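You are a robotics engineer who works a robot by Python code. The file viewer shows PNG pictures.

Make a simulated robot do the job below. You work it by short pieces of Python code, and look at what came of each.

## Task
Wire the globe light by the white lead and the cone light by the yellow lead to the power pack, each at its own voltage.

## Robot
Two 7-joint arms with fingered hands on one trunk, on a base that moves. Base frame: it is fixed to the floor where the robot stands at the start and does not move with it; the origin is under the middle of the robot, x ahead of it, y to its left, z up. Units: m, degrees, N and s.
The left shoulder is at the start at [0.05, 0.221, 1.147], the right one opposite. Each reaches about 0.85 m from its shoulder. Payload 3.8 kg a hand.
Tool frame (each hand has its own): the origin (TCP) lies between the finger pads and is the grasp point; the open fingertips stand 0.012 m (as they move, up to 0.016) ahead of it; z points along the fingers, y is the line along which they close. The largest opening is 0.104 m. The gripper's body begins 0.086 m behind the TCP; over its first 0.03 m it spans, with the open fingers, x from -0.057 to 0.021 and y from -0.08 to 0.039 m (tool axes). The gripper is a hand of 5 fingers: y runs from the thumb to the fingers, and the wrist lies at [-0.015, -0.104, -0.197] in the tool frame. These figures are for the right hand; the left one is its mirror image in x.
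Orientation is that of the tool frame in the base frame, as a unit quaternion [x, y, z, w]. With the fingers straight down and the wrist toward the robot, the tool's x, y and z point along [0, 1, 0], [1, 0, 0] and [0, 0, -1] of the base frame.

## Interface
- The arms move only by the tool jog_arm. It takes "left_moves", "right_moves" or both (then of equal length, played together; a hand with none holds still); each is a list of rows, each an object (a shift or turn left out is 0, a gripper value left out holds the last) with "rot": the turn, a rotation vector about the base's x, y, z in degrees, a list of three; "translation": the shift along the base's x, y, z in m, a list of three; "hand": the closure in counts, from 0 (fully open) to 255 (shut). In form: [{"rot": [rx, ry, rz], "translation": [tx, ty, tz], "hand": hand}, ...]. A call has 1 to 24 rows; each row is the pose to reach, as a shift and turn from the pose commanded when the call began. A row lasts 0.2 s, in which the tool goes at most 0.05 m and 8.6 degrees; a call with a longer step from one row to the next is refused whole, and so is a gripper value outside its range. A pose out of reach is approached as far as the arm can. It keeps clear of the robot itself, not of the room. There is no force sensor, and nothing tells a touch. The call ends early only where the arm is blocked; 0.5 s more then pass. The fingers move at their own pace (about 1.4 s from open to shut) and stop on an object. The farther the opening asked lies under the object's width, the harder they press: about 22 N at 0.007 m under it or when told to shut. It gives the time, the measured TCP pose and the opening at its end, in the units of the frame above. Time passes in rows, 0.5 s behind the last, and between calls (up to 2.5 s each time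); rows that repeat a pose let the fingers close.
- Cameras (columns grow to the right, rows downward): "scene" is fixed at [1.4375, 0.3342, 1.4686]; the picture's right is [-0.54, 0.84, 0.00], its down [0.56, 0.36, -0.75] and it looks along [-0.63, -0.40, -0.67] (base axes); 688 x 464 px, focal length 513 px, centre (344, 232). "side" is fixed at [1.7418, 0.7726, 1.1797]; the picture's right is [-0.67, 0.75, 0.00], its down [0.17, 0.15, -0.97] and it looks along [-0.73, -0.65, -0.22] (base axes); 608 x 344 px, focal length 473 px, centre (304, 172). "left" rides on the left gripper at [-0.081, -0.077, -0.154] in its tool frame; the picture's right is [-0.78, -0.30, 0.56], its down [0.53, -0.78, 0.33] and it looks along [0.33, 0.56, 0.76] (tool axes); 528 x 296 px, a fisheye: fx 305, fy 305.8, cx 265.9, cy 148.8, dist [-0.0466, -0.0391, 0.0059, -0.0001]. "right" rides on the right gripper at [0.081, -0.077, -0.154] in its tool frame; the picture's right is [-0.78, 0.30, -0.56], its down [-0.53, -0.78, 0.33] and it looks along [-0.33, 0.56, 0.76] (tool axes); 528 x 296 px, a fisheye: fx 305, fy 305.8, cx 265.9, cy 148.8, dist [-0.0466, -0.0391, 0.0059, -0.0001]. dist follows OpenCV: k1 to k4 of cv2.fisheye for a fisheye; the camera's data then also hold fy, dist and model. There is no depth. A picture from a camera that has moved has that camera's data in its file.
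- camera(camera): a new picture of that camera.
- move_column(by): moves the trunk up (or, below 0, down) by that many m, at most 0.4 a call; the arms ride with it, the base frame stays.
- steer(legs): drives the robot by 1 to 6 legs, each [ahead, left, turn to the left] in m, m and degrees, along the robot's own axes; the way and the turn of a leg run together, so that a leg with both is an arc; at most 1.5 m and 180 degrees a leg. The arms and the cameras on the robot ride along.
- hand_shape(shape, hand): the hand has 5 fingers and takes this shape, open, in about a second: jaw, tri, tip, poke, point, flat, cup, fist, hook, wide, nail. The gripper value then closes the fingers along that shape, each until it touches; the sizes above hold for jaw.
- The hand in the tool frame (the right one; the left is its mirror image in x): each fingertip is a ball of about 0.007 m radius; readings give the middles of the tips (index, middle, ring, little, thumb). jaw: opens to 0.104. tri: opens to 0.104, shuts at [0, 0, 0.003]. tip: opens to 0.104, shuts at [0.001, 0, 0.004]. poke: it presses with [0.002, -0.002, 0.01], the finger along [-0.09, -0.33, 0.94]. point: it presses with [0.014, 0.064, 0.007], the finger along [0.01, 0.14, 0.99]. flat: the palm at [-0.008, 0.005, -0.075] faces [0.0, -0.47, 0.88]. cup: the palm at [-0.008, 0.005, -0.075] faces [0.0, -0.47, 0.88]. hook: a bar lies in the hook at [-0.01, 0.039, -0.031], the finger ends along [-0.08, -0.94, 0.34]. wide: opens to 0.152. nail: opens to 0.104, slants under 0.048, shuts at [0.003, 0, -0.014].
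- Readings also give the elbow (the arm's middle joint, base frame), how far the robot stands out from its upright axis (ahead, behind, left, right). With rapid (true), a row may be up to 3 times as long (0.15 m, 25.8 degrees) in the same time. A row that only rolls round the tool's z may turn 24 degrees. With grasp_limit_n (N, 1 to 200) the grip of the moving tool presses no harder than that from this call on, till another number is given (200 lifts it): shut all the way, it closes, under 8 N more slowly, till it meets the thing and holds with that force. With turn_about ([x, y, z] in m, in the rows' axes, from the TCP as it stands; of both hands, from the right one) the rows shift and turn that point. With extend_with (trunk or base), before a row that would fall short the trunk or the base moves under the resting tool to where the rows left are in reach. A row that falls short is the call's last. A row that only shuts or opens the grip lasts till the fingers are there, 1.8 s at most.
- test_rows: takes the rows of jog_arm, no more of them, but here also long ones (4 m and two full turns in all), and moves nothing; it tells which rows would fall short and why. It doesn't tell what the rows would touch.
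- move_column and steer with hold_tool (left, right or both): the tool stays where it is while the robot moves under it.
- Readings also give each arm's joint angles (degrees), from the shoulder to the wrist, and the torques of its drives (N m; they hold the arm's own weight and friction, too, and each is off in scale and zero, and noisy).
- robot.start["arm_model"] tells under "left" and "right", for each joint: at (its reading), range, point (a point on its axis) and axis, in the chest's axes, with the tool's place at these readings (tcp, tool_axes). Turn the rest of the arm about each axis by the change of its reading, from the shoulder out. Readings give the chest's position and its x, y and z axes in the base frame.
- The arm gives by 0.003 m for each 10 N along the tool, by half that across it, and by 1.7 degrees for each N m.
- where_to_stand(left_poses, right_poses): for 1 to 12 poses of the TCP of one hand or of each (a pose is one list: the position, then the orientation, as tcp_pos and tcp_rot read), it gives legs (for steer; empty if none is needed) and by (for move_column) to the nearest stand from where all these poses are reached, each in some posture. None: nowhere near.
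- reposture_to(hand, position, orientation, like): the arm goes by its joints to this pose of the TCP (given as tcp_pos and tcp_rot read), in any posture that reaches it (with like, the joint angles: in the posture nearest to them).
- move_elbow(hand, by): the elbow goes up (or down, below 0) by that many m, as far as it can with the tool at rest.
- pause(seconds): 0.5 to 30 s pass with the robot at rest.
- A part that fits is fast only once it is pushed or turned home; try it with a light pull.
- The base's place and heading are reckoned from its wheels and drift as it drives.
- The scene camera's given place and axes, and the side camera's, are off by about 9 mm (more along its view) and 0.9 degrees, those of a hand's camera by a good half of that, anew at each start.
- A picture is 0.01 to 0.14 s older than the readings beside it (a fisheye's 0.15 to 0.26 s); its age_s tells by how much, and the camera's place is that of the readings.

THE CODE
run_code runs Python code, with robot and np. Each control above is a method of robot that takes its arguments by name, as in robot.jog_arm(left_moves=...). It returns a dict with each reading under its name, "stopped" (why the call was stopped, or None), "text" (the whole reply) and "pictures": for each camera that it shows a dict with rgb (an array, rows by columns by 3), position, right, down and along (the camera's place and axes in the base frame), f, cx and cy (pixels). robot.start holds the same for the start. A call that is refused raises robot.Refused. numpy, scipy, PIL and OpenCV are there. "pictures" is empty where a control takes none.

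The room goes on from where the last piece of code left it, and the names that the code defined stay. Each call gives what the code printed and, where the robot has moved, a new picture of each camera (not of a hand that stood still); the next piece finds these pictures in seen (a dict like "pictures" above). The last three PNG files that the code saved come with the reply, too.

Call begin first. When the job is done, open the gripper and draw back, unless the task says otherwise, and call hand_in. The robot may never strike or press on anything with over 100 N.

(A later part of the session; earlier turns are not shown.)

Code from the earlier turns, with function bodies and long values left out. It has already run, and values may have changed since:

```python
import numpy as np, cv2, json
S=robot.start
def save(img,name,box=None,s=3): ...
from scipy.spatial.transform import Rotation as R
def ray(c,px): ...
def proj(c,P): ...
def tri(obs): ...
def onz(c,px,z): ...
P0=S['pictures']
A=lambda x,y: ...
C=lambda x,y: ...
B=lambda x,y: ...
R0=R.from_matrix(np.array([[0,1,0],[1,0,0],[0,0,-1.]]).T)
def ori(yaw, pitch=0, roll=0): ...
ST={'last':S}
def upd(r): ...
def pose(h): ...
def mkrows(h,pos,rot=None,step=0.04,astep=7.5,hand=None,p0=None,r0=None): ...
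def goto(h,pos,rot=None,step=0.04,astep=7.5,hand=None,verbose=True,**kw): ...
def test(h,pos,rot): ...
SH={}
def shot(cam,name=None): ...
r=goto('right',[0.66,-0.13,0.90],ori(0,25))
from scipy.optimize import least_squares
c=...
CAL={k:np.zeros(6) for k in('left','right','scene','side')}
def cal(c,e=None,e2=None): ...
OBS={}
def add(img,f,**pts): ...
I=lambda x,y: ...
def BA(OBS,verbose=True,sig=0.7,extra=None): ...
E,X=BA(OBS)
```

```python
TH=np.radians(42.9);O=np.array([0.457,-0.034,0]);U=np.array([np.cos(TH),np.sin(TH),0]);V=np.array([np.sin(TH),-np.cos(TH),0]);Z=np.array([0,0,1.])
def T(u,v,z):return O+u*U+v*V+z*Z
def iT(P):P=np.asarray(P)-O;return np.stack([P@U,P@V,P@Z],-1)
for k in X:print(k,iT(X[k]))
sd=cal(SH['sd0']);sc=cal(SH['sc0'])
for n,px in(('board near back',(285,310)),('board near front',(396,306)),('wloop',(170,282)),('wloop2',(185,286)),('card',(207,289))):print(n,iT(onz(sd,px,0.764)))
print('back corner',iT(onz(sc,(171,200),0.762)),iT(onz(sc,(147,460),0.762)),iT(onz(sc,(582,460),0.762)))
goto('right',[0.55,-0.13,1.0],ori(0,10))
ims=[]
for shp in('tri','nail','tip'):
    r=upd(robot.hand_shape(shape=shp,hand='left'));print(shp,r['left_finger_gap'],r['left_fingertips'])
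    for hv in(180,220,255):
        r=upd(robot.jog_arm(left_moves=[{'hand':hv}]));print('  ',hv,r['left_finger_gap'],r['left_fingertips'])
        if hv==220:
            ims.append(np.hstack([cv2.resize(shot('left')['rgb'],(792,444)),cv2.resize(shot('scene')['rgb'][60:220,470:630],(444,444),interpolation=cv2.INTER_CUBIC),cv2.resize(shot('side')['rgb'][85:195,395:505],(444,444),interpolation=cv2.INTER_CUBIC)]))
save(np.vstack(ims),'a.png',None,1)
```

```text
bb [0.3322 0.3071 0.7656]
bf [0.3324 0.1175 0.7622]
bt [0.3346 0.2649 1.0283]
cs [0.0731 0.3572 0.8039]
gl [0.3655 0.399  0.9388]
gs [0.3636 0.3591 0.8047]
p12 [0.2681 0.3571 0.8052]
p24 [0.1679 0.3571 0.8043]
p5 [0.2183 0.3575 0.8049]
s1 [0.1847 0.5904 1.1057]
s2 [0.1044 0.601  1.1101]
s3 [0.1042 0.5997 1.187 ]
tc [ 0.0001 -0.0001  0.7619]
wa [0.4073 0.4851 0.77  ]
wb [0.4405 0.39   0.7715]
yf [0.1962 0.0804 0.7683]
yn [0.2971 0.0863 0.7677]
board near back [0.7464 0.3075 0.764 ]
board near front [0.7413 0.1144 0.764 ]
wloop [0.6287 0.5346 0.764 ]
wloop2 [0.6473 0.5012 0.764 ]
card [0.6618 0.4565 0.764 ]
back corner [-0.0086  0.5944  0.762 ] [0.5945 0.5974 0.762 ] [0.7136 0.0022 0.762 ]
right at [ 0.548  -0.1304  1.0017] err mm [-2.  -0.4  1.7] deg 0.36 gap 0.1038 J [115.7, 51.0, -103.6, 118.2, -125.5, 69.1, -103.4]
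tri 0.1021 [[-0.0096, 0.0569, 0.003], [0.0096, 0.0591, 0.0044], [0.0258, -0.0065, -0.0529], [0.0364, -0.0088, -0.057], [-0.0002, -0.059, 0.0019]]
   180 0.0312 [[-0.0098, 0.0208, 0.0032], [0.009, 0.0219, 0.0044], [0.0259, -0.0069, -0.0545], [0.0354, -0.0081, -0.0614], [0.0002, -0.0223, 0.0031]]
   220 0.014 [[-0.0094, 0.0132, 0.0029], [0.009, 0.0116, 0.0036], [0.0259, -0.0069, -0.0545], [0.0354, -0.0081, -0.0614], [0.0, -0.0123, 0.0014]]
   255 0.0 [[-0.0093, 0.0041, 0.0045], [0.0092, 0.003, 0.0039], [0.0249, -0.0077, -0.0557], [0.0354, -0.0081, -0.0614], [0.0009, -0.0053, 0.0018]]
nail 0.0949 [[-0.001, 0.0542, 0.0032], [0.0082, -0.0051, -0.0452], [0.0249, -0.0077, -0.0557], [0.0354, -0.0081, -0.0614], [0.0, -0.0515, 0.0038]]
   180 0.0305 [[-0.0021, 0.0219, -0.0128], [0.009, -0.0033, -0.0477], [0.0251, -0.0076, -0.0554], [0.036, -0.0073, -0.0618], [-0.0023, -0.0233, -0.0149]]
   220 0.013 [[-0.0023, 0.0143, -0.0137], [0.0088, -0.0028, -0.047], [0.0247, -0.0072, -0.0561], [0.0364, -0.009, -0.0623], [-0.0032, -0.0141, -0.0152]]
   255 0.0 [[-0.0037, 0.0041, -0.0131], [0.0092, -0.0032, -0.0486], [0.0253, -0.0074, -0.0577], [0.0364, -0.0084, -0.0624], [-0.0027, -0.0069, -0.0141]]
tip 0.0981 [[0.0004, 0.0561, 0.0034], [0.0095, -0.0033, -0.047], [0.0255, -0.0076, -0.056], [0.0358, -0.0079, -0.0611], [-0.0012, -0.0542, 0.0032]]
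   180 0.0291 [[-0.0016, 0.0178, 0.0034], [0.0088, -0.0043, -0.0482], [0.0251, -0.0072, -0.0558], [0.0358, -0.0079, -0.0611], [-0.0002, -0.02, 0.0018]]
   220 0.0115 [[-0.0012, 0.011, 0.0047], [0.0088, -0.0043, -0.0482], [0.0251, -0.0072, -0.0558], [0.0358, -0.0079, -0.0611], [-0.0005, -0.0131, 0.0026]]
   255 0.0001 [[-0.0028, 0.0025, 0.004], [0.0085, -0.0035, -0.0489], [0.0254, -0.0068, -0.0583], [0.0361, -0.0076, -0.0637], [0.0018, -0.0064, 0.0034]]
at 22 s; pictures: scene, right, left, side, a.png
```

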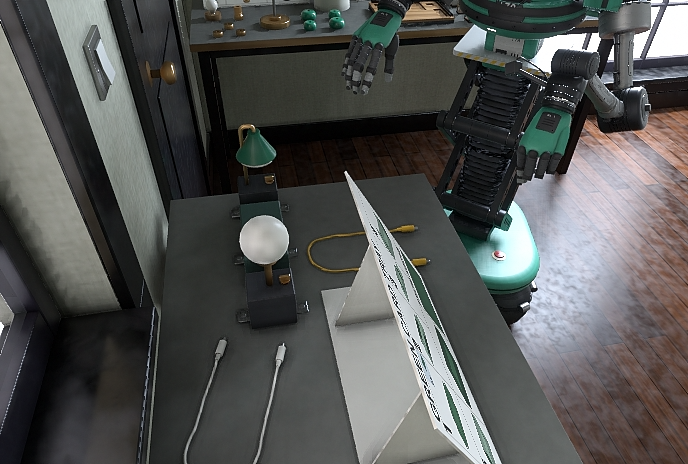

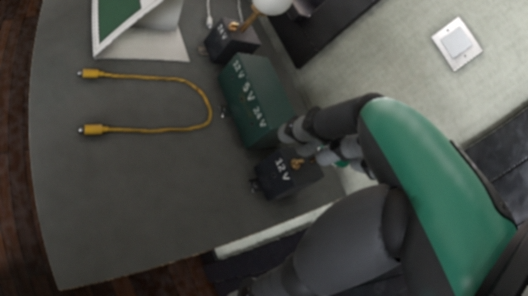

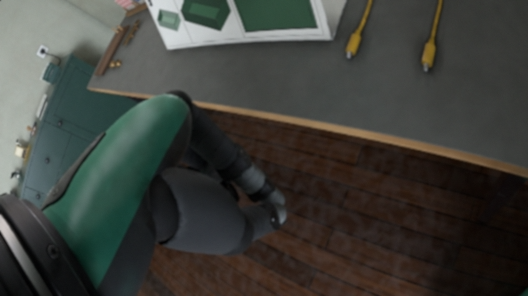

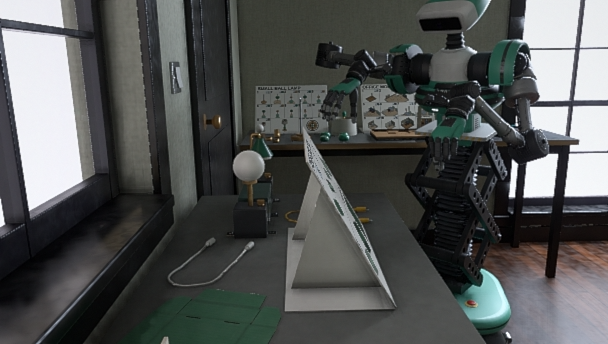

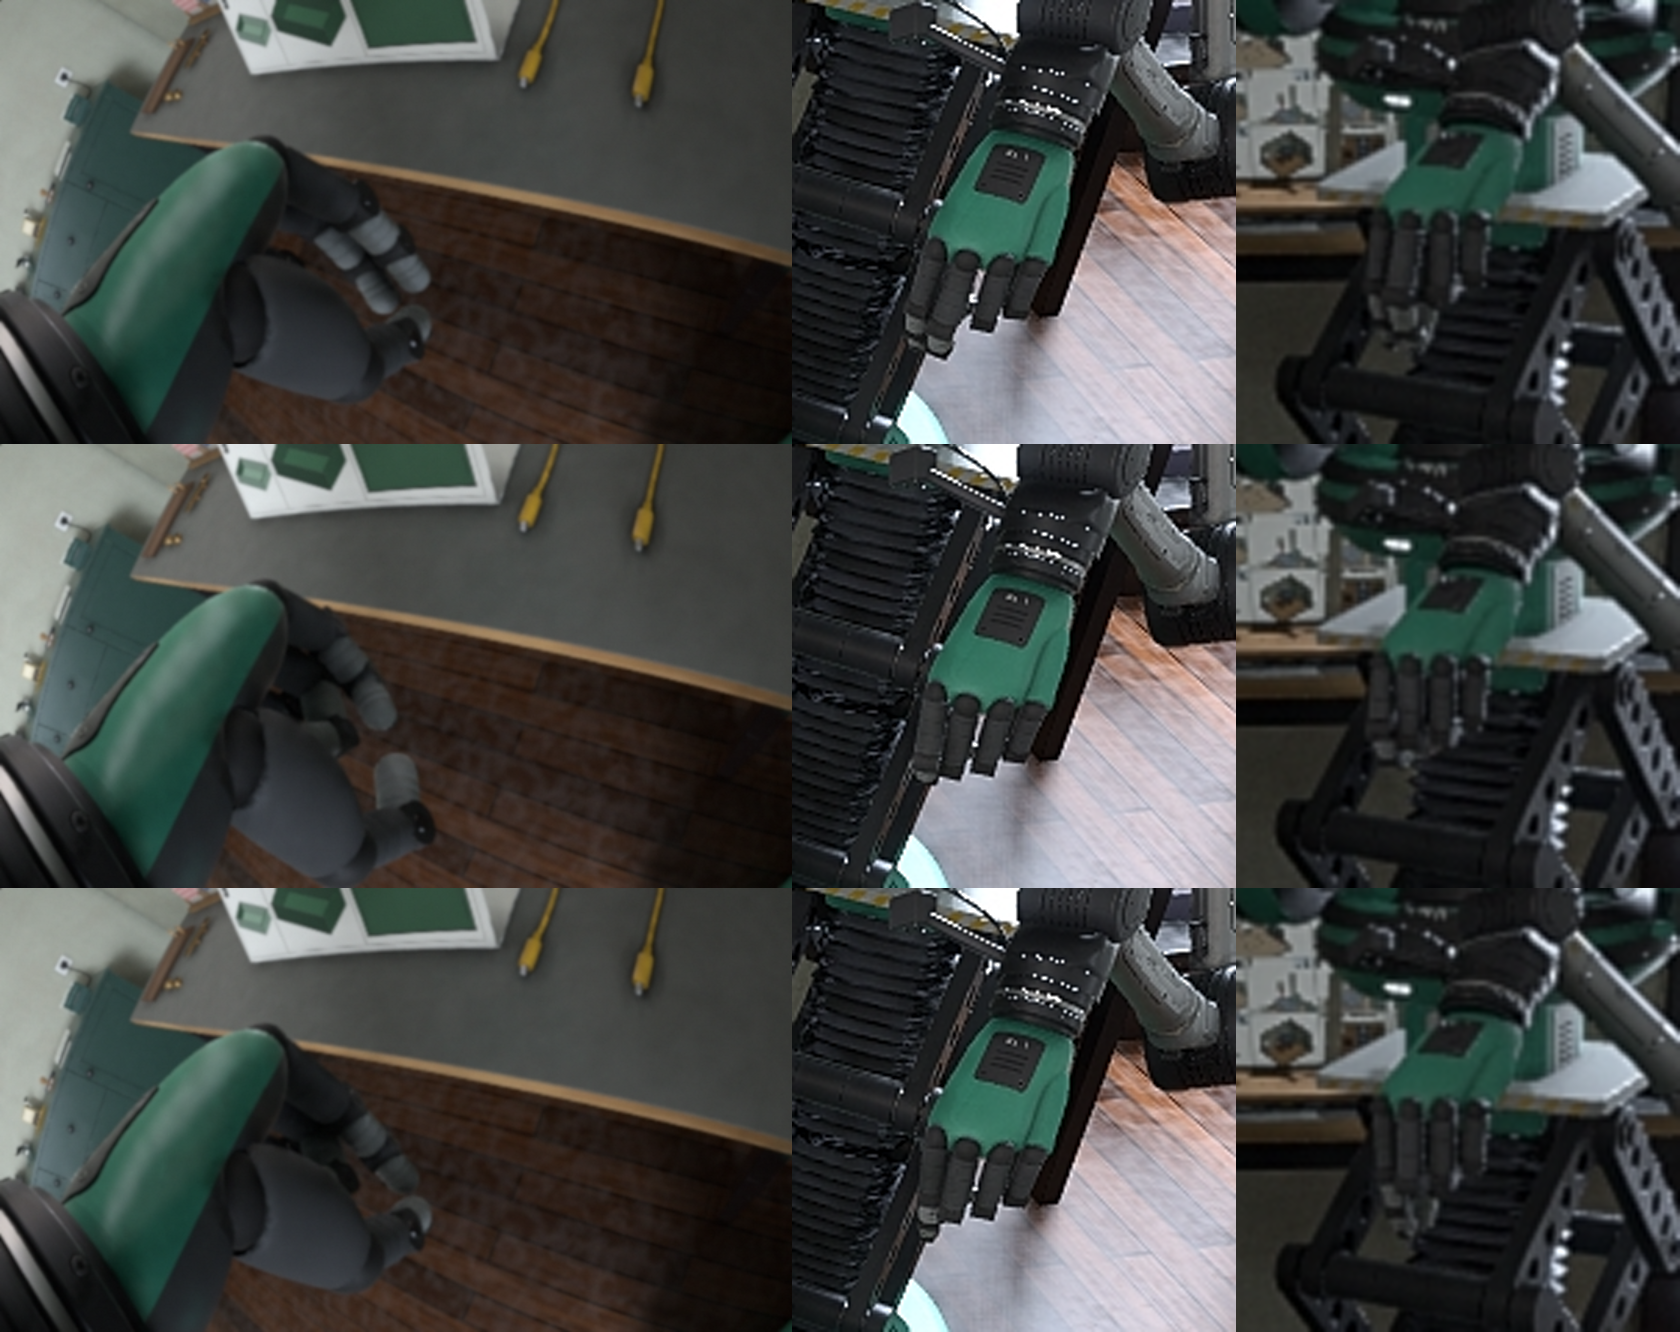

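```python
a=shot('scene')['rgb'];b=shot('side')['rgb']
def gam(im,g=0.6):return (255*(im/255.)**g).astype(np.uint8)
def drawpts(img,c,polys,box,s,g=0.7):
    x0,y0,x1,y1=box
    im=cv2.resize(gam(img[y0:y1,x0:x1],g),None,fx=s,fy=s,interpolation=cv2.INTER_CUBIC)
    for P,col in polys:
        q=(proj(c,np.array(P))-[x0,y0]+0.5)*s-0.5
        if len(q)==1: cv2.drawMarker(im,tuple(np.round(q[0]).astype(int)),col,cv2.MARKER_CROSS,8,1)
        else: cv2.polylines(im,[np.round(q*16).astype(np.int32)],False,col,1,cv2.LINE_AA,4)
    return im
save(gam(a),'a.png',(420,0,620,340),3.5)
save(gam(b),'b.png',(380,90,560,344),4)
for n in('r0','r1','r2','r3','l0'):
    c=SH[n];print(n,c['tr'].inv().apply(c['position']-c['tp']),c['tr'].inv().apply(c['along']),c['tr'].inv().apply(c['right']))
```

```text
r0 [ 0.0825 -0.0765 -0.1552] [-0.3319  0.5535  0.7638] [-0.7776  0.2978 -0.5537]
r1 [ 0.0822 -0.0774 -0.1555] [-0.3334  0.5547  0.7623] [-0.7772  0.2958 -0.5553]
r2 [ 0.083  -0.0774 -0.1548] [-0.3349  0.5543  0.762 ] [-0.7749  0.2981 -0.5574]
r3 [ 0.0828 -0.0771 -0.1546] [-0.3357  0.5537  0.762 ] [-0.776   0.2962 -0.557 ]
l0 [-0.0835 -0.0754 -0.1557] [0.3362 0.5558 0.7603] [-0.775  -0.2953  0.5586]
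at 23 s; pictures: a.png, b.png
```

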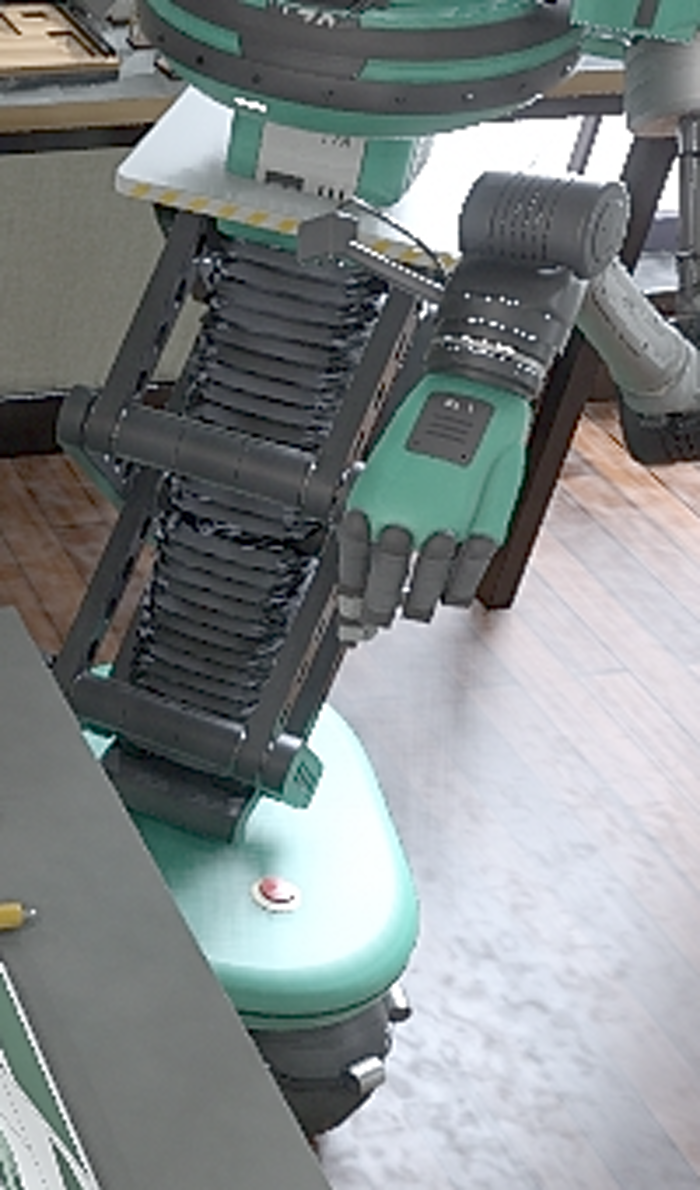

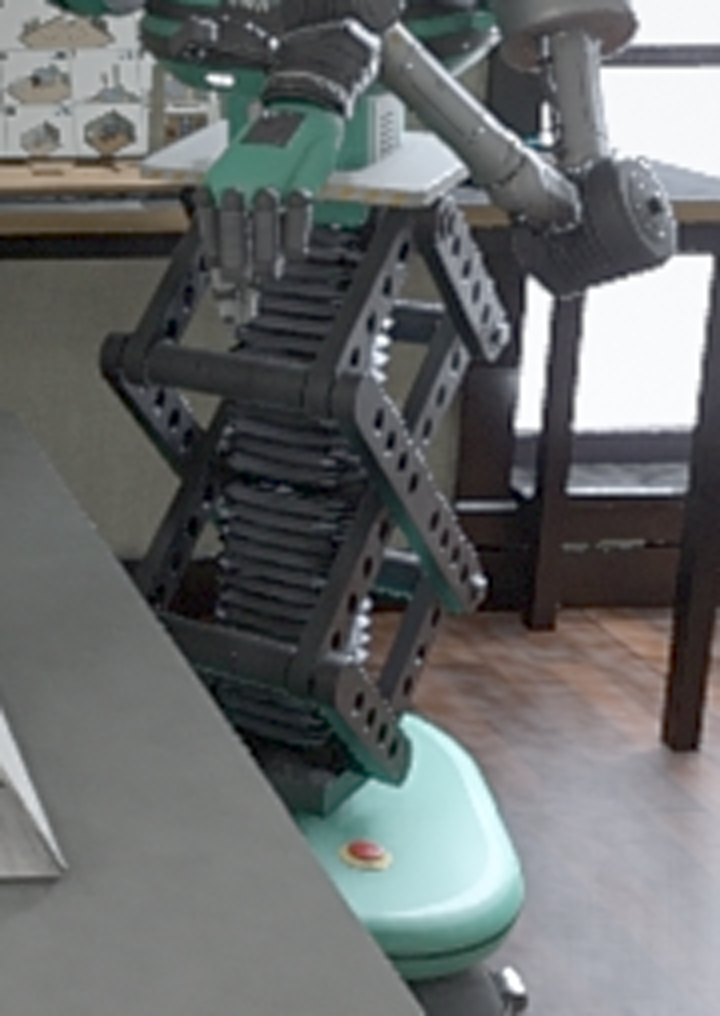

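```python
A2=lambda x,y:(420+x/3.5-.36,y/3.5-.36);C2=lambda x,y:(380+x/4-.375,90+y/4-.375)
for n,p,q in(('bar R',(68,415),(110,358)),('bar L',(345,500),(352,398)),('low bar L',(298,765),(343,688)),('plate R',(120,185),(145,172)),('estop',(274,890),(364,852)),('wheel',(368,1075),(510,985)),('elbowL',(680,400),(625,220))):
    print(n,tri([(sc,A2(*p)),(sd,C2(*q))]))
AM=S['arm_model']
def fk(h,q):
    m=AM[h];Rm=np.eye(3);t=np.zeros(3);pts=[]
    for i in range(7):
        a=np.array(m['axis'][i]);a=a/np.linalg.norm(a);p=np.array(m['point'][i])
        pts.append(Rm@p+t)
        Ri=R.from_rotvec(a*np.radians(q[i]-m['at'][i])).as_matrix()
        t=Rm@(p-Ri@p)+t;Rm=Rm@Ri
    return Rm@np.array(m['tcp'])+t,Rm@np.array(m['tool_axes']).T,np.array(pts)
def chest(L=None):
    L=L or ST['last'];M=np.array(L['chest axes']).T;Uu,_,Vt=np.linalg.svd(M);return np.array(L['chest position']),Uu@Vt
for n in('r1','r2','r3'):
    L=SH[n]['state'];cp,cM=chest(L);p,M,pts=fk('right',L['right_joint angles'])
    print(cp+cM@p-L['right_tcp_pos'],np.degrees((R.from_matrix(cM@M)*SH[n]['tr'].inv()).magnitude()),cp+cM@pts[3]-L['right_elbow'])
p,M,pts=fk('left',AM['left']['at']);print((pts-p)@M)
```

```text
bar R (array([ 0.1236, -0.1342,  0.7272]), [array([ 0., -0.]), array([-0.,  0.])])
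bar L (array([0.1268, 0.1089, 0.7261]), [array([ 1.4, -0.7]), array([-1. ,  0.6])])
low bar L (array([0.1203, 0.1218, 0.4507]), [array([-0.7,  0.3]), array([ 0.6, -0.3])])
plate R (array([ 0.0606, -0.1393,  0.9033]), [array([ 0.4, -0.2]), array([-0.3,  0.2])])
estop (array([0.0689, 0.1276, 0.2613]), [array([ 1. , -0.4]), array([-0.9,  0.4])])
wheel (array([0.2204, 0.2943, 0.249 ]), [array([ 9.3, -2.7]), array([-8.4,  2.7])])
elbowL (array([0.1811, 0.3248, 0.9086]), [array([ 9. , -4.3]), array([-5.9,  3.7])])
[ 0.0005 -0.0001  0.0009] 0.14691631245441497 [0.0014 0.0011 0.0006]
[0.0011 0.0006 0.0012] 0.04425038333560127 [-0.0003  0.0018  0.0009]
[0.0003 0.0006 0.0015] 0.14239678548850462 [-0.0005  0.001  -0.0022]
[[-0.0549 -0.5087 -0.2502]
 [ 0.0141 -0.5087 -0.2502]
 [ 0.0471 -0.4726 -0.1776]
 [ 0.1174 -0.3613 -0.0184]
 [ 0.0903 -0.2653 -0.0622]
 [ 0.015  -0.1045 -0.1972]
 [ 0.015  -0.0714 -0.1533]]
at 23 s; pictures: none, as the robot has not moved
```

```python
from scipy.spatial import cKDTree
def boxpts(u0,u1,v0,v1,z0,z1,d=0.006):
    g=np.array(np.meshgrid(*[np.linspace(a,b,max(2,int((b-a)/d)+2)) for a,b in((u0,u1),(v0,v1),(z0,z1))],indexing='ij')).reshape(3,-1).T
    m=(g[:,0]==u0)|(g[:,0]==u1)|(g[:,1]==v0)|(g[:,1]==v1)|(g[:,2]==z1)
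    return g[m]
def quad(a,b,c,d=0.006):
    a,b,c=map(np.array,(a,b,c));s=np.linspace(0,1,int(np.linalg.norm(b-a)/d)+2);t=np.linspace(0,1,int(np.linalg.norm(c-a)/d)+2)
    return (a+s[:,None,None]*(b-a)+t[None,:,None]*(c-a)).reshape(-1,3)
def tripts(a,b,c):
    a,b,c=map(np.array,(a,b,c));return np.array([a+s*(b-a)+t*(c-a) for s in np.linspace(0,1,35) for t in np.linspace(0,1,35) if s+t<=1.001])
rng=np.random.default_rng(0);nn=rng.normal(size=(1500,3));nn/=np.linalg.norm(nn,axis=1)[:,None]
ENV={'board':np.vstack([quad((.333,.115,.762),(.747,.115,.762),(.333,.267,1.03)),quad((.333,.115,.767),(.747,.115,.767),(.333,.307,.767))]+[tripts((u,.12,.765),(u,.298,.765),(u,.235,.975)) for u in(.405,.675)]),
 'globe':np.vstack([np.array([.3655,.399,.939])+.038*nn,boxpts(.357,.374,.39,.408,.84,.91)]),
 'gbase':boxpts(.328,.40,.357,.44,.762,.843),'gsw':boxpts(.352,.378,.362,.384,.843,.858),
 'pack':boxpts(.136,.30,.357,.445,.762,.843),'cbase':boxpts(.037,.109,.357,.44,.762,.843),'csw':boxpts(.06,.086,.362,.384,.843,.858),
 'cone':np.vstack([np.array([[.073+r*np.cos(a),.385+r*np.sin(a),z] for z,r in zip(np.linspace(.9,.965,14),np.linspace(.04,.008,14)) for a in np.linspace(0,6.28,40)]),boxpts(.068,.078,.405,.42,.84,.98)]),
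 'wall':quad((-.5,.58,.762),(1.2,.58,.762),(-.5,.58,1.5),0.015),'table':quad((0,0,.762),(1.2,0,.762),(0,.6,.762),0.008)}
KD={k:cKDTree(v) for k,v in ENV.items()}
def seg(a,b,r0,r1,n):
    return [(*(np.array(a)+(np.array(b)-np.array(a))*t),r0+(r1-r0)*t) for t in np.linspace(0,1,n)]
HS={'palm':sum([seg((x,.018,-.068),(.015+(x-.015)*.6,-.04,-.115),.014,.022,5) for x in(-.010,.01,.028,.044)],[]),
 'curl':sum([seg((x,.022,-.062),(x,.030,z),.010,.009,4)+seg((x,.03,z),(x,.0,z-.008),.009,.008,3) for x,z in((.01,-.021),(.03,-.024),(.048,-.034))],[]),
 'idx':seg((-.012,.022,-.062),(-.005,.034,-.022),.011,.009,4),'thumb':seg((-.003,-.04,-.09),(0,-.042,-.03),.021,.013,4),
 'flange':seg((.015,-.055,-.13),(.015,-.085,-.17),.04,.04,3),'wrist':[(.015,-.104,-.197,.055)],'cam':seg((-.087,-.082,-.164),(-.02,-.08,-.16),.022,.012,4)}
HS={k:np.array(v) for k,v in HS.items()}
def clear(h,p,rot,pts=None,n=4):
    out=[];sg=1 if h=='left' else -1
    parts={k:(rot.apply(v[:,:3]*[sg,1,1])+p,v[:,3]) for k,v in HS.items()}
    if pts is not None:
        for k,a in(('fore',np.array(seg(pts[3],pts[5],.035,.035,12))),('elbow',np.array([(*pts[3],.07)])),('upper',np.array(seg(pts[1],pts[3],.06,.045,8)))):parts[k]=(a[:,:3],a[:,3])
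    for k,(c,r) in parts.items():
        ct=iT(c)
        for e,t in KD.items():out.append((round(float((t.query(ct)[0]-r).min()),3),k,e))
    return sorted(out)[:n]
def ik(h,p,rot,q0,ch,w=0.0,elbow=None):
    cp,cM=ch;pc=cM.T@(p-cp);Mc=cM.T@rot.as_matrix();rg=np.array(AM[h]['range'])
    def f(q):
        a,M,pts=fk(h,q)
        r=[(a-pc)*1000,R.from_matrix(M@Mc.T).as_rotvec()*300,(q-q0)*0.003]
        return np.concatenate(r)
    s=least_squares(f,np.clip(q0,rg[:,0]+3,rg[:,1]-3),bounds=(rg[:,0]+2,rg[:,1]-2),max_nfev=60)
    return s.x,np.linalg.norm(s.fun[:6]),cp+fk(h,s.x)[2]@cM.T
H0=-47.1
def tor(psi,lean=0,h='left',tilt=0):
    # psi: heading of tool y from +v (ccw); lean>0: index side goes up (pin on index side); tilt>0: wrist lower
    return ori(H0+psi,tilt,-lean if h=='left' else lean)
print(tor(90,25).apply([[-1,0,0],[0,1,0],[0,0,1]])@np.array([U,V,Z]).T)
def stand(u,v,psi,z=1.153,pit=8.1):
    return T(u,v,z),(R.from_euler('z',H0+psi,degrees=True)*R.from_euler('y',pit,degrees=True)).as_matrix()
ch=stand(.05,-.27,0,1.22)
q=np.array(ST['last']['left_joint angles'])
for psi in(0,-30,-60,-90,-60,-30,0,30,60,90):
    p=T(.196,.1,.78);q,e,pts=ik('left',p,tor(psi,20),q,ch);print(psi,np.round(q),round(e,2),iT(pts[3]),clear('left',p,tor(psi,20),pts,2))
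for u in(.073,.168,.268,.363):
    p=T(u,.341,.804);q,e,pts=ik('left',p,tor(90,25),q,ch);print(u,np.round(q),round(e,2),iT(pts[3]),clear('left',p,tor(90,25),pts))
```

```text
[[-0.      0.9063  0.4226]
 [ 1.      0.      0.    ]
 [-0.      0.4226 -0.9063]]
0 [-13.  37. -17. 125.  19. -50.  41.] 0.01 [ 0.4415 -0.2892  0.9829] [(0.022, 'curl', 'table'), (0.031, 'idx', 'table')]
-30 [ -0.  48. -22. 116.  58. -48.   2.] 0.0 [ 0.4803 -0.2325  1.0088] [(0.021, 'curl', 'table'), (0.032, 'idx', 'table')]
-60 [ 18.  47. -32. 102.  82. -62. -33.] 0.01 [ 0.4754 -0.171   1.0126] [(0.022, 'curl', 'table'), (0.031, 'idx', 'table')]
-90 [ 34.  41. -43.  89.  88. -82. -58.] 0.0 [ 0.4457 -0.1094  1.0123] [(-0.003, 'wrist', 'board'), (0.017, 'fore', 'board')]
-60 [ 19.  49. -34. 102.  83. -61. -33.] 0.0 [ 0.4794 -0.1679  1.0177] [(0.022, 'curl', 'table'), (0.031, 'idx', 'table')]
-30 [  0.  48. -22. 116.  58. -47.   2.] 0.0 [ 0.4823 -0.231   1.0109] [(0.021, 'curl', 'table'), (0.032, 'idx', 'table')]
0 [-15.  29. -12. 125.  20. -53.  32.] 0.0 [ 0.4062 -0.3075  0.9657] [(0.022, 'curl', 'table'), (0.031, 'idx', 'table')]
30 [-22.   6. -13. 128. -16. -59.  54.] 0.0 [ 0.2941 -0.3505  0.9477] [(0.022, 'curl', 'table'), (0.031, 'idx', 'table')]
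60 [-21. -10. -18. 123. -48. -68.  81.] 0.0 [ 0.2115 -0.3455  0.9512] [(0.022, 'curl', 'table'), (0.032, 'idx', 'table')]
90 [-13. -20. -20. 112. -66. -85. 106.] 0.0 [ 0.1598 -0.3036  0.953 ] [(0.021, 'curl', 'table'), (0.031, 'idx', 'table')]
0.073 [ 55. -21. -33.  33. -32. -89. 138.] 0.0 [ 0.1514 -0.02    1.049 ] [(0.012, 'idx', 'cbase'), (0.016, 'thumb', 'cbase'), (0.021, 'palm', 'cone'), (0.024, 'idx', 'csw')]
0.168 [ 43.  -6. -32.  58. -31. -92. 127.] 0.0 [ 0.223  -0.0436  0.9937] [(0.012, 'idx', 'pack'), (0.016, 'cam', 'cone'), (0.017, 'thumb', 'pack'), (0.02, 'thumb', 'cbase')]
0.268 [ 38.   5. -26.  70. -26. -89. 119.] 0.0 [ 0.2834 -0.0627  0.9743] [(0.012, 'idx', 'pack'), (0.016, 'thumb', 'pack'), (0.024, 'idx', 'gbase'), (0.025, 'curl', 'pack')]
0.363 [ 35.  14. -20.  74. -21. -84. 113.] 0.0 [ 0.3318 -0.077   0.9721] [(0.003, 'curl', 'board'), (0.01, 'palm', 'board'), (0.012, 'idx', 'gbase'), (0.017, 'thumb', 'gbase')]
at 23 s; pictures: none, as the robot has not moved
```

```python
goto('left',[0.42,0.2,1.0],ori(0,10))
r=upd(robot.reposture_to(hand='right',position=[0.44,-0.2,1.0],orientation=ori(0,10).as_quat().tolist(),like=[20,25,-14,125,18,-85,20]))
print(r['right_joint angles'],r['right_elbow'])
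r=upd(robot.move_column(by=0.08));print(r['text'])
```

```text
left at [0.4345 0.2036 0.9901] err mm [14.5  3.6 -9.9] deg 1.24 gap 0.0001 J [25.4, 26.0, -6.0, 143.7, 20.6, -109.4, 25.8]
[46.1, 66.9, -29.7, 143.3, 45.4, -87.6, 58.6] [0.1499, -0.4859, 1.0608]
clock: 30.5
left_tcp_pos: [0.4343, 0.2014, 1.0684]
left_tcp_rot: [0.705, 0.705, 0.057, 0.054]
left_finger_gap: 0.0001
left_shape: tip
left_fingertips: [[-0.003, -0.004, 0.0001], [0.0083, -0.0042, -0.0484], [0.0249, -0.0067, -0.0558], [0.0372, -0.0079, -0.0627], [0.0065, 0.0007, 0.0002]]
left_joint angles: [22.3, 26.4, -8.1, 139.5, 19.6, -106.0, 25.7]
left_joint torques: [9.54, 1.52, 2.07, 4.55, -0.31, 0.5, 0.03]
left_elbow: [0.1395, 0.346, 0.9898]
right_tcp_pos: [0.4397, -0.2, 1.0805]
right_tcp_rot: [0.704, 0.705, 0.062, 0.062]
right_finger_gap: 0.1038
right_shape: jaw
right_fingertips: [[0.0063, 0.0579, 0.0026], [-0.01, 0.0592, 0.0044], [-0.0279, 0.0604, 0.0001], [-0.0432, 0.057, -0.0191], [-0.0001, -0.0593, 0.0021]]
right_joint angles: [36.2, 56.7, -24.0, 138.7, 39.6, -91.8, 50.8]
right_joint torques: [14.52, 6.15, 8.11, 1.17, -0.69, 0.44, 0.0]
right_elbow: [0.1413, -0.4584, 1.1021]
trunk travel left (down, up): [-0.305, 0.151]
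robot x, y, heading: [0.0012, -0.0025, 0.2]
stands out: [0.512, 0.316, 0.415, 0.536]
chest position: [-0.0115, -0.0001, 1.2338]
chest axes: [[0.9981, 0.0, -0.0623], [0.0, 1.0, 0.0001], [0.0623, -0.0001, 0.9981]]
at 31 s; pictures: scene, right, left, side
```

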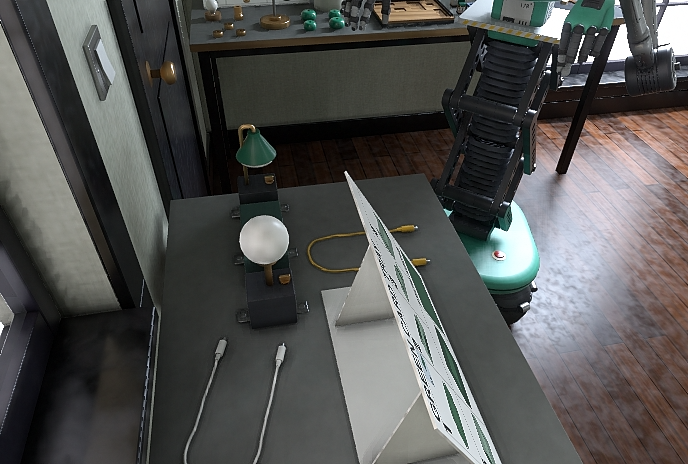

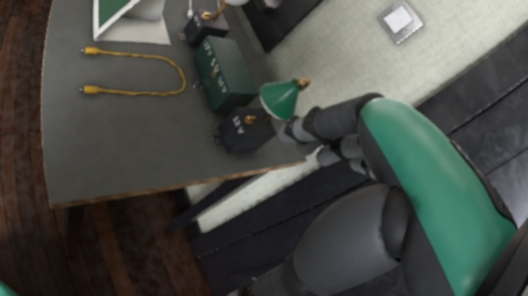

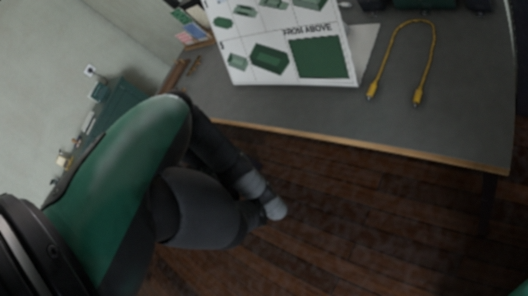

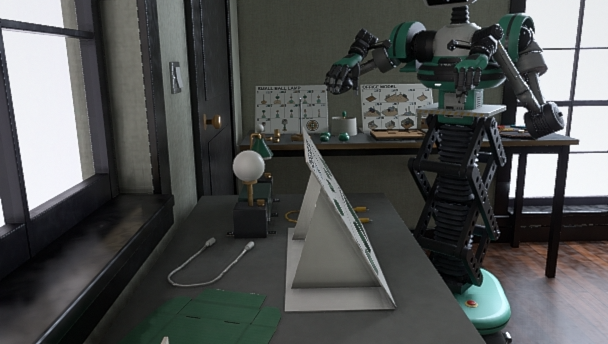

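```python
upd(robot.jog_arm(left_moves=[{'hand':170}]))
r=upd(robot.steer(legs=[[0,0,-47.3],[0,0.36,0],[0.07,0,0]]));print(r['text'])
x,y,hd=r['robot x, y, heading'];print(iT([x,y,0]),hd-H0)
```

```text
clock: 39.9
left_tcp_pos: [0.7479, -0.0038, 1.0698]
left_tcp_rot: [0.93, 0.358, 0.03, 0.074]
left_finger_gap: 0.0332
left_shape: tip
left_fingertips: [[0.0005, 0.0241, 0.0041], [0.009, -0.0039, -0.0475], [0.0249, -0.0067, -0.0558], [0.0372, -0.0079, -0.0627], [0.0005, -0.0255, 0.0031]]
left_joint angles: [22.4, 26.3, -7.9, 139.4, 19.8, -106.1, 25.7]
left_joint torques: [9.43, 2.5, 2.05, 4.6, -0.43, 0.55, 0.04]
left_elbow: [0.6576, 0.3122, 0.9874]
right_tcp_pos: [0.4527, -0.2759, 1.0813]
right_tcp_rot: [0.93, 0.357, 0.031, 0.082]
right_finger_gap: 0.1038
right_shape: jaw
right_fingertips: [[0.0063, 0.0579, 0.0026], [-0.01, 0.0592, 0.0044], [-0.0279, 0.0604, 0.0001], [-0.0432, 0.057, -0.0191], [-0.0001, -0.0593, 0.0021]]
right_joint angles: [36.3, 56.7, -24.0, 138.7, 39.7, -91.8, 50.8]
right_joint torques: [14.31, 5.71, 7.54, 1.27, -0.79, 0.46, 0.0]
right_elbow: [0.063, -0.2269, 1.1014]
trunk travel left (down, up): [-0.305, 0.152]
robot x, y, heading: [0.3087, 0.1851, -48.1]
stands out: [0.512, 0.349, 0.415, 0.536]
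chest position: [0.2994, 0.193, 1.2335]
chest axes: [[0.6663, -0.7432, -0.0616], [0.7446, 0.6675, 0.0001], [0.041, -0.0459, 0.9981]]
[ 0.0405 -0.2615  0.    ] -1.0
at 40 s; pictures: scene, right, left, side
```

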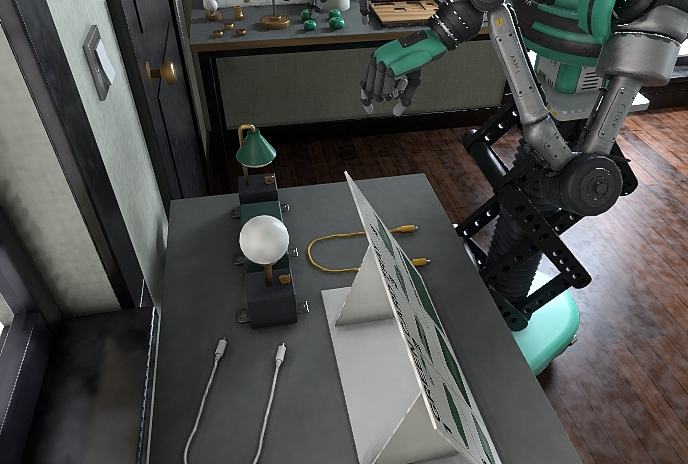

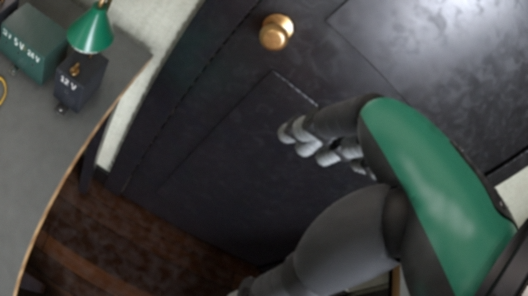

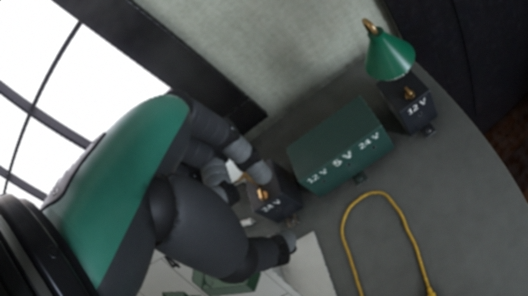

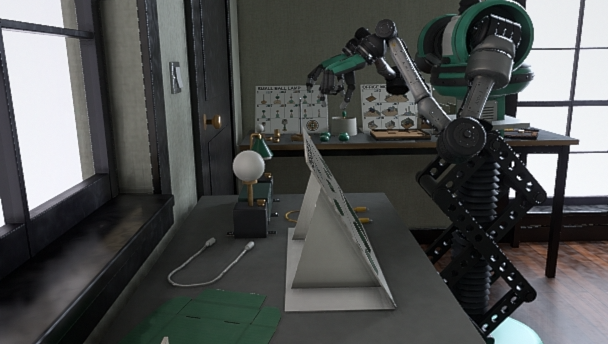

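```python
CMD={}
def sync(h):CMD[h]=pose(h)
sync('left');sync('right')
def plan_ok(h,rows,p0,r0,show=True):
    q=np.array(ST['last'][h+'_joint angles']);ch=chest();worst=None;me=0
    for row in rows:
        p=p0+row['translation'];r=R.from_rotvec(row['rot'],degrees=True)*r0
        q,e,pts=ik(h,p,r,q,ch);c=clear(h,p,r,pts,1)[0];me=max(me,e)
        if worst is None or c<worst:worst=c
    if show:print('   plan: worst',worst,'ikerr',round(me,1),'q',np.round(q))
    return worst,me
def go(h,pos,rot=None,step=0.04,astep=7.5,hand=None,minclear=0.015,verbose=True,free=True,**kw):
    pos=np.array(pos,float)
    if rot is None: rot=CMD[h][1]
    if minclear is not None:
        w,me=plan_ok(h,mkrows(h,pos,rot,0.02,7.5,None,*CMD[h]),*CMD[h],show=False)
        if w[0]<minclear: raise RuntimeError(f'clearance {w}')
    for it in range(5):
        p0,r0=CMD[h];rows=mkrows(h,pos,rot,step,astep,hand,p0,r0);last=rows[:24][-1]
        r=upd(robot.jog_arm(**{h+'_moves':rows[:24]},**kw))
        pc=p0+last['translation'];rc_=R.from_rotvec(last['rot'],degrees=True)*r0
        p,q=pose(h);dp=p-pc;dr=(q*rc_.inv()).as_rotvec()
        if free and (np.linalg.norm(dp)>0.004 or np.linalg.norm(dr)>0.025):
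            print('  OFF',dp*1000,np.degrees(dr),[l for l in r['text'].split('\n') if ':' not in l[:32] or 'short' in l]);CMD[h]=(p,q);break
        g=0.3 if free else 0
        CMD[h]=(pc+g*dp,R.from_rotvec(g*dr)*rc_)
        if len(rows)<=24 or r.get('stopped'): break
    if verbose: print(h,'uvz',iT(p),'err',np.round((iT(p)-iT(pos))*1000,1),'deg',round((q*rot.inv()).magnitude()*57.3,2),'gap',r[h+'_finger_gap'],'J',np.round(r[h+'_joint angles']))
    return r
SOCK={'cs':.0731,'p24':.168,'p5':.218,'p12':.268,'gs':.3635}
def overlay(n,pts,s=2.5,g=0.75):
    c=cal(SH[n]);return drawpts(SH[n]['rgb'],c,[([P],(255,0,0)) for P in pts],(0,0,528,296),s,g)
go('left',T(.25,.22,.93),ori(H0-10,25));shot('left','l1')
go('left',T(.22,.26,.85),ori(H0-5,40));shot('left','l2')
go('left',T(.22,.27,.85),ori(H0+35,30));shot('left','l3')
for n,f in zip(('l1','l2','l3'),'abc'):save(overlay(n,[T(u,.357,.804) for u in SOCK.values()]),f+'.png',None,1)
```

```text
left uvz [0.2521 0.2204 0.9284] err [ 2.1  0.4 -1.6] deg 0.33 gap 0.0335 J [ -9.  29.  -2. 128.  17. -50.  14.]
left uvz [0.2209 0.2603 0.8487] err [ 0.9  0.3 -1.3] deg 0.25 gap 0.0335 J [-10.   9.  -6. 108.  -6. -17.  14.]
left uvz [0.2188 0.2703 0.8496] err [-1.2  0.3 -0.4] deg 0.36 gap 0.0335 J [ 11.  12. -33.  99. -49. -76.  74.]
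at 45 s; pictures: scene, left, side, a.png, b.png, c.png
```

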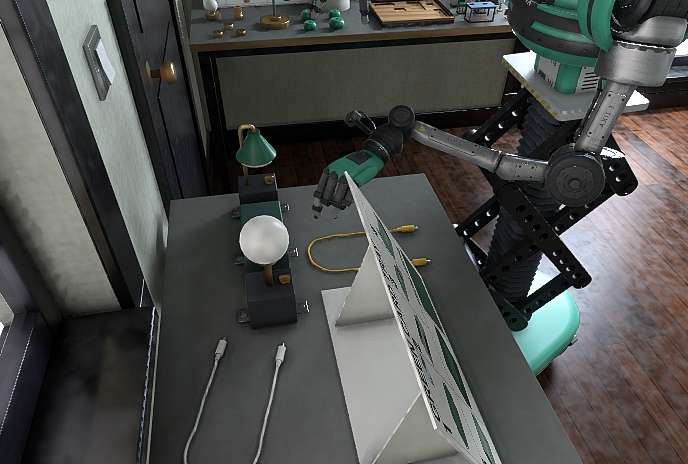

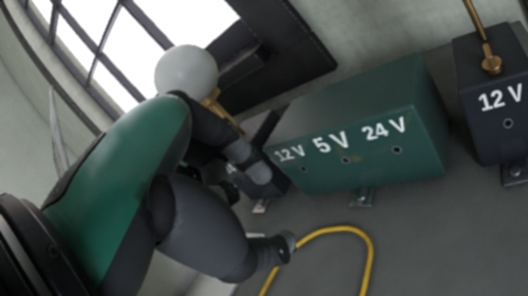

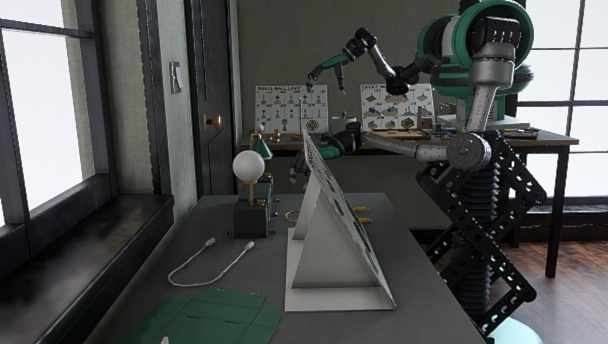

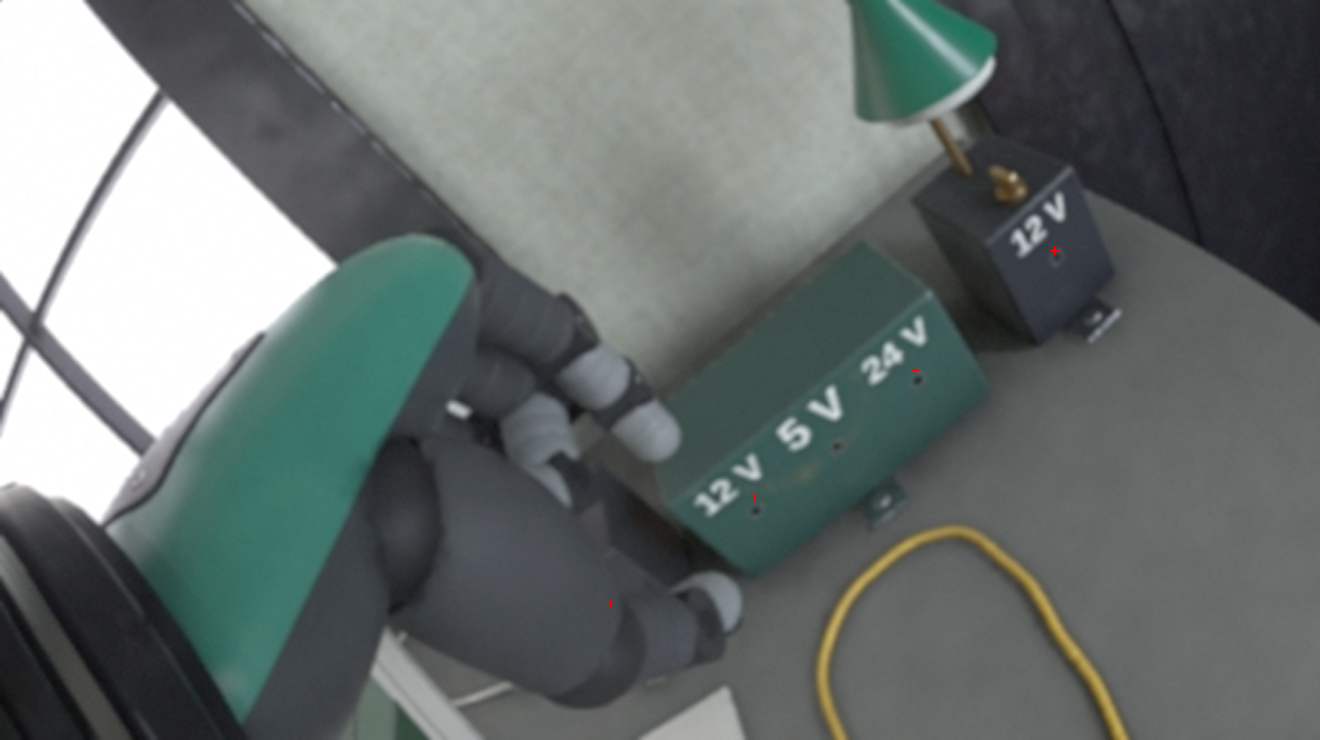

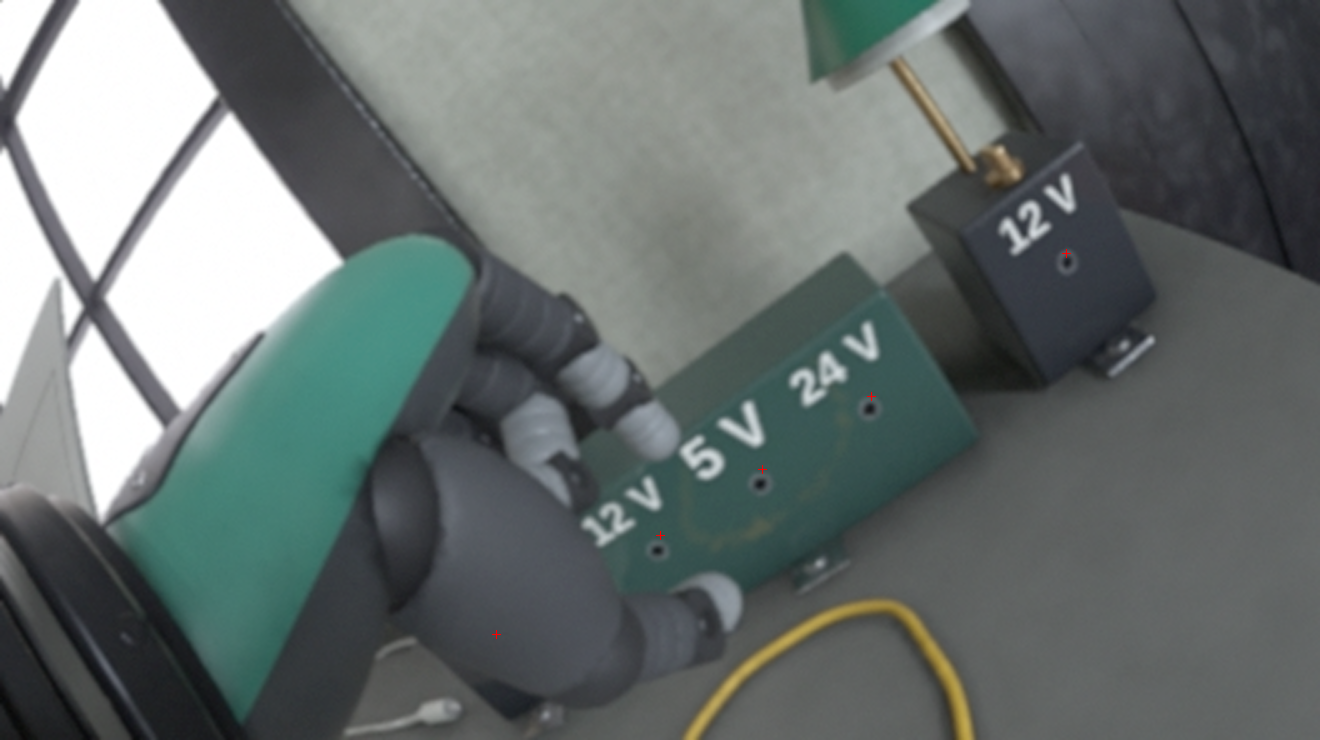

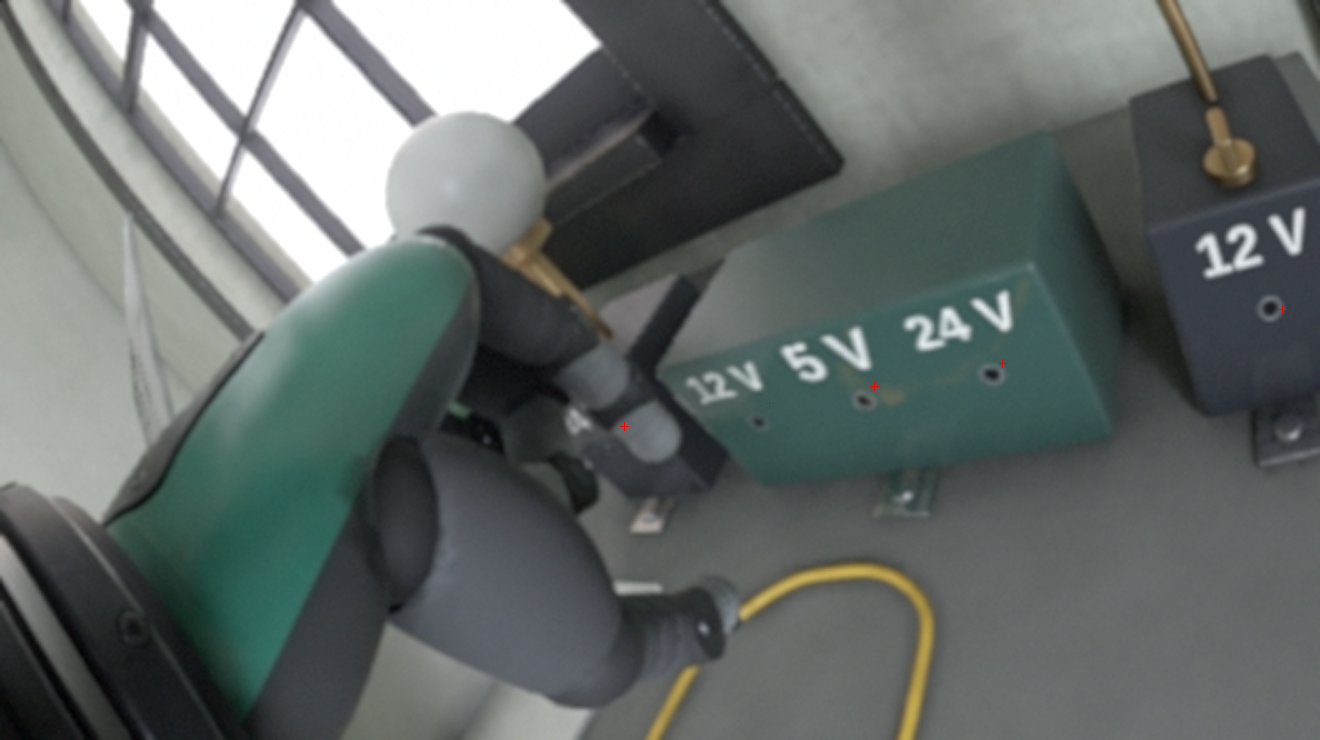

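```python
go('left',T(.29,.28,.84),tor(70,20,tilt=25));shot('left','l4')
go('left',T(.27,.24,.84),tor(90,25));shot('left','l5')
go('left',T(.14,.24,.84),tor(90,30));shot('left','l6')
go('left',T(.12,.26,.84),tor(30,15,tilt=30));shot('left','l7')
ims=[overlay(n,[],1.6) for n in('l4','l5','l6','l7')]
save(np.vstack([np.hstack(ims[:2]),np.hstack(ims[2:])]),'a.png',None,1)
```

```text
left uvz [0.2898 0.28   0.8416] err [-0.2 -0.   1.6] deg 0.22 gap 0.0335 J [ 20.  12. -31.  88. -45. -93. 108.]
left uvz [0.2694 0.2406 0.8407] err [-0.6  0.6  0.7] deg 0.36 gap 0.0335 J [ 13.   9. -21. 101. -32. -98. 113.]
left uvz [0.1382 0.2409 0.8417] err [-1.8  0.9  1.7] deg 0.19 gap 0.0335 J [  19.   -2.  -36.   90.  -40. -103.  127.]
left uvz [0.1203 0.261  0.8391] err [ 0.3  1.  -0.9] deg 0.49 gap 0.0335 J [ 22.  18. -56.  96. -42. -81. 100.]
at 51 s; pictures: scene, left, side, a.png
```

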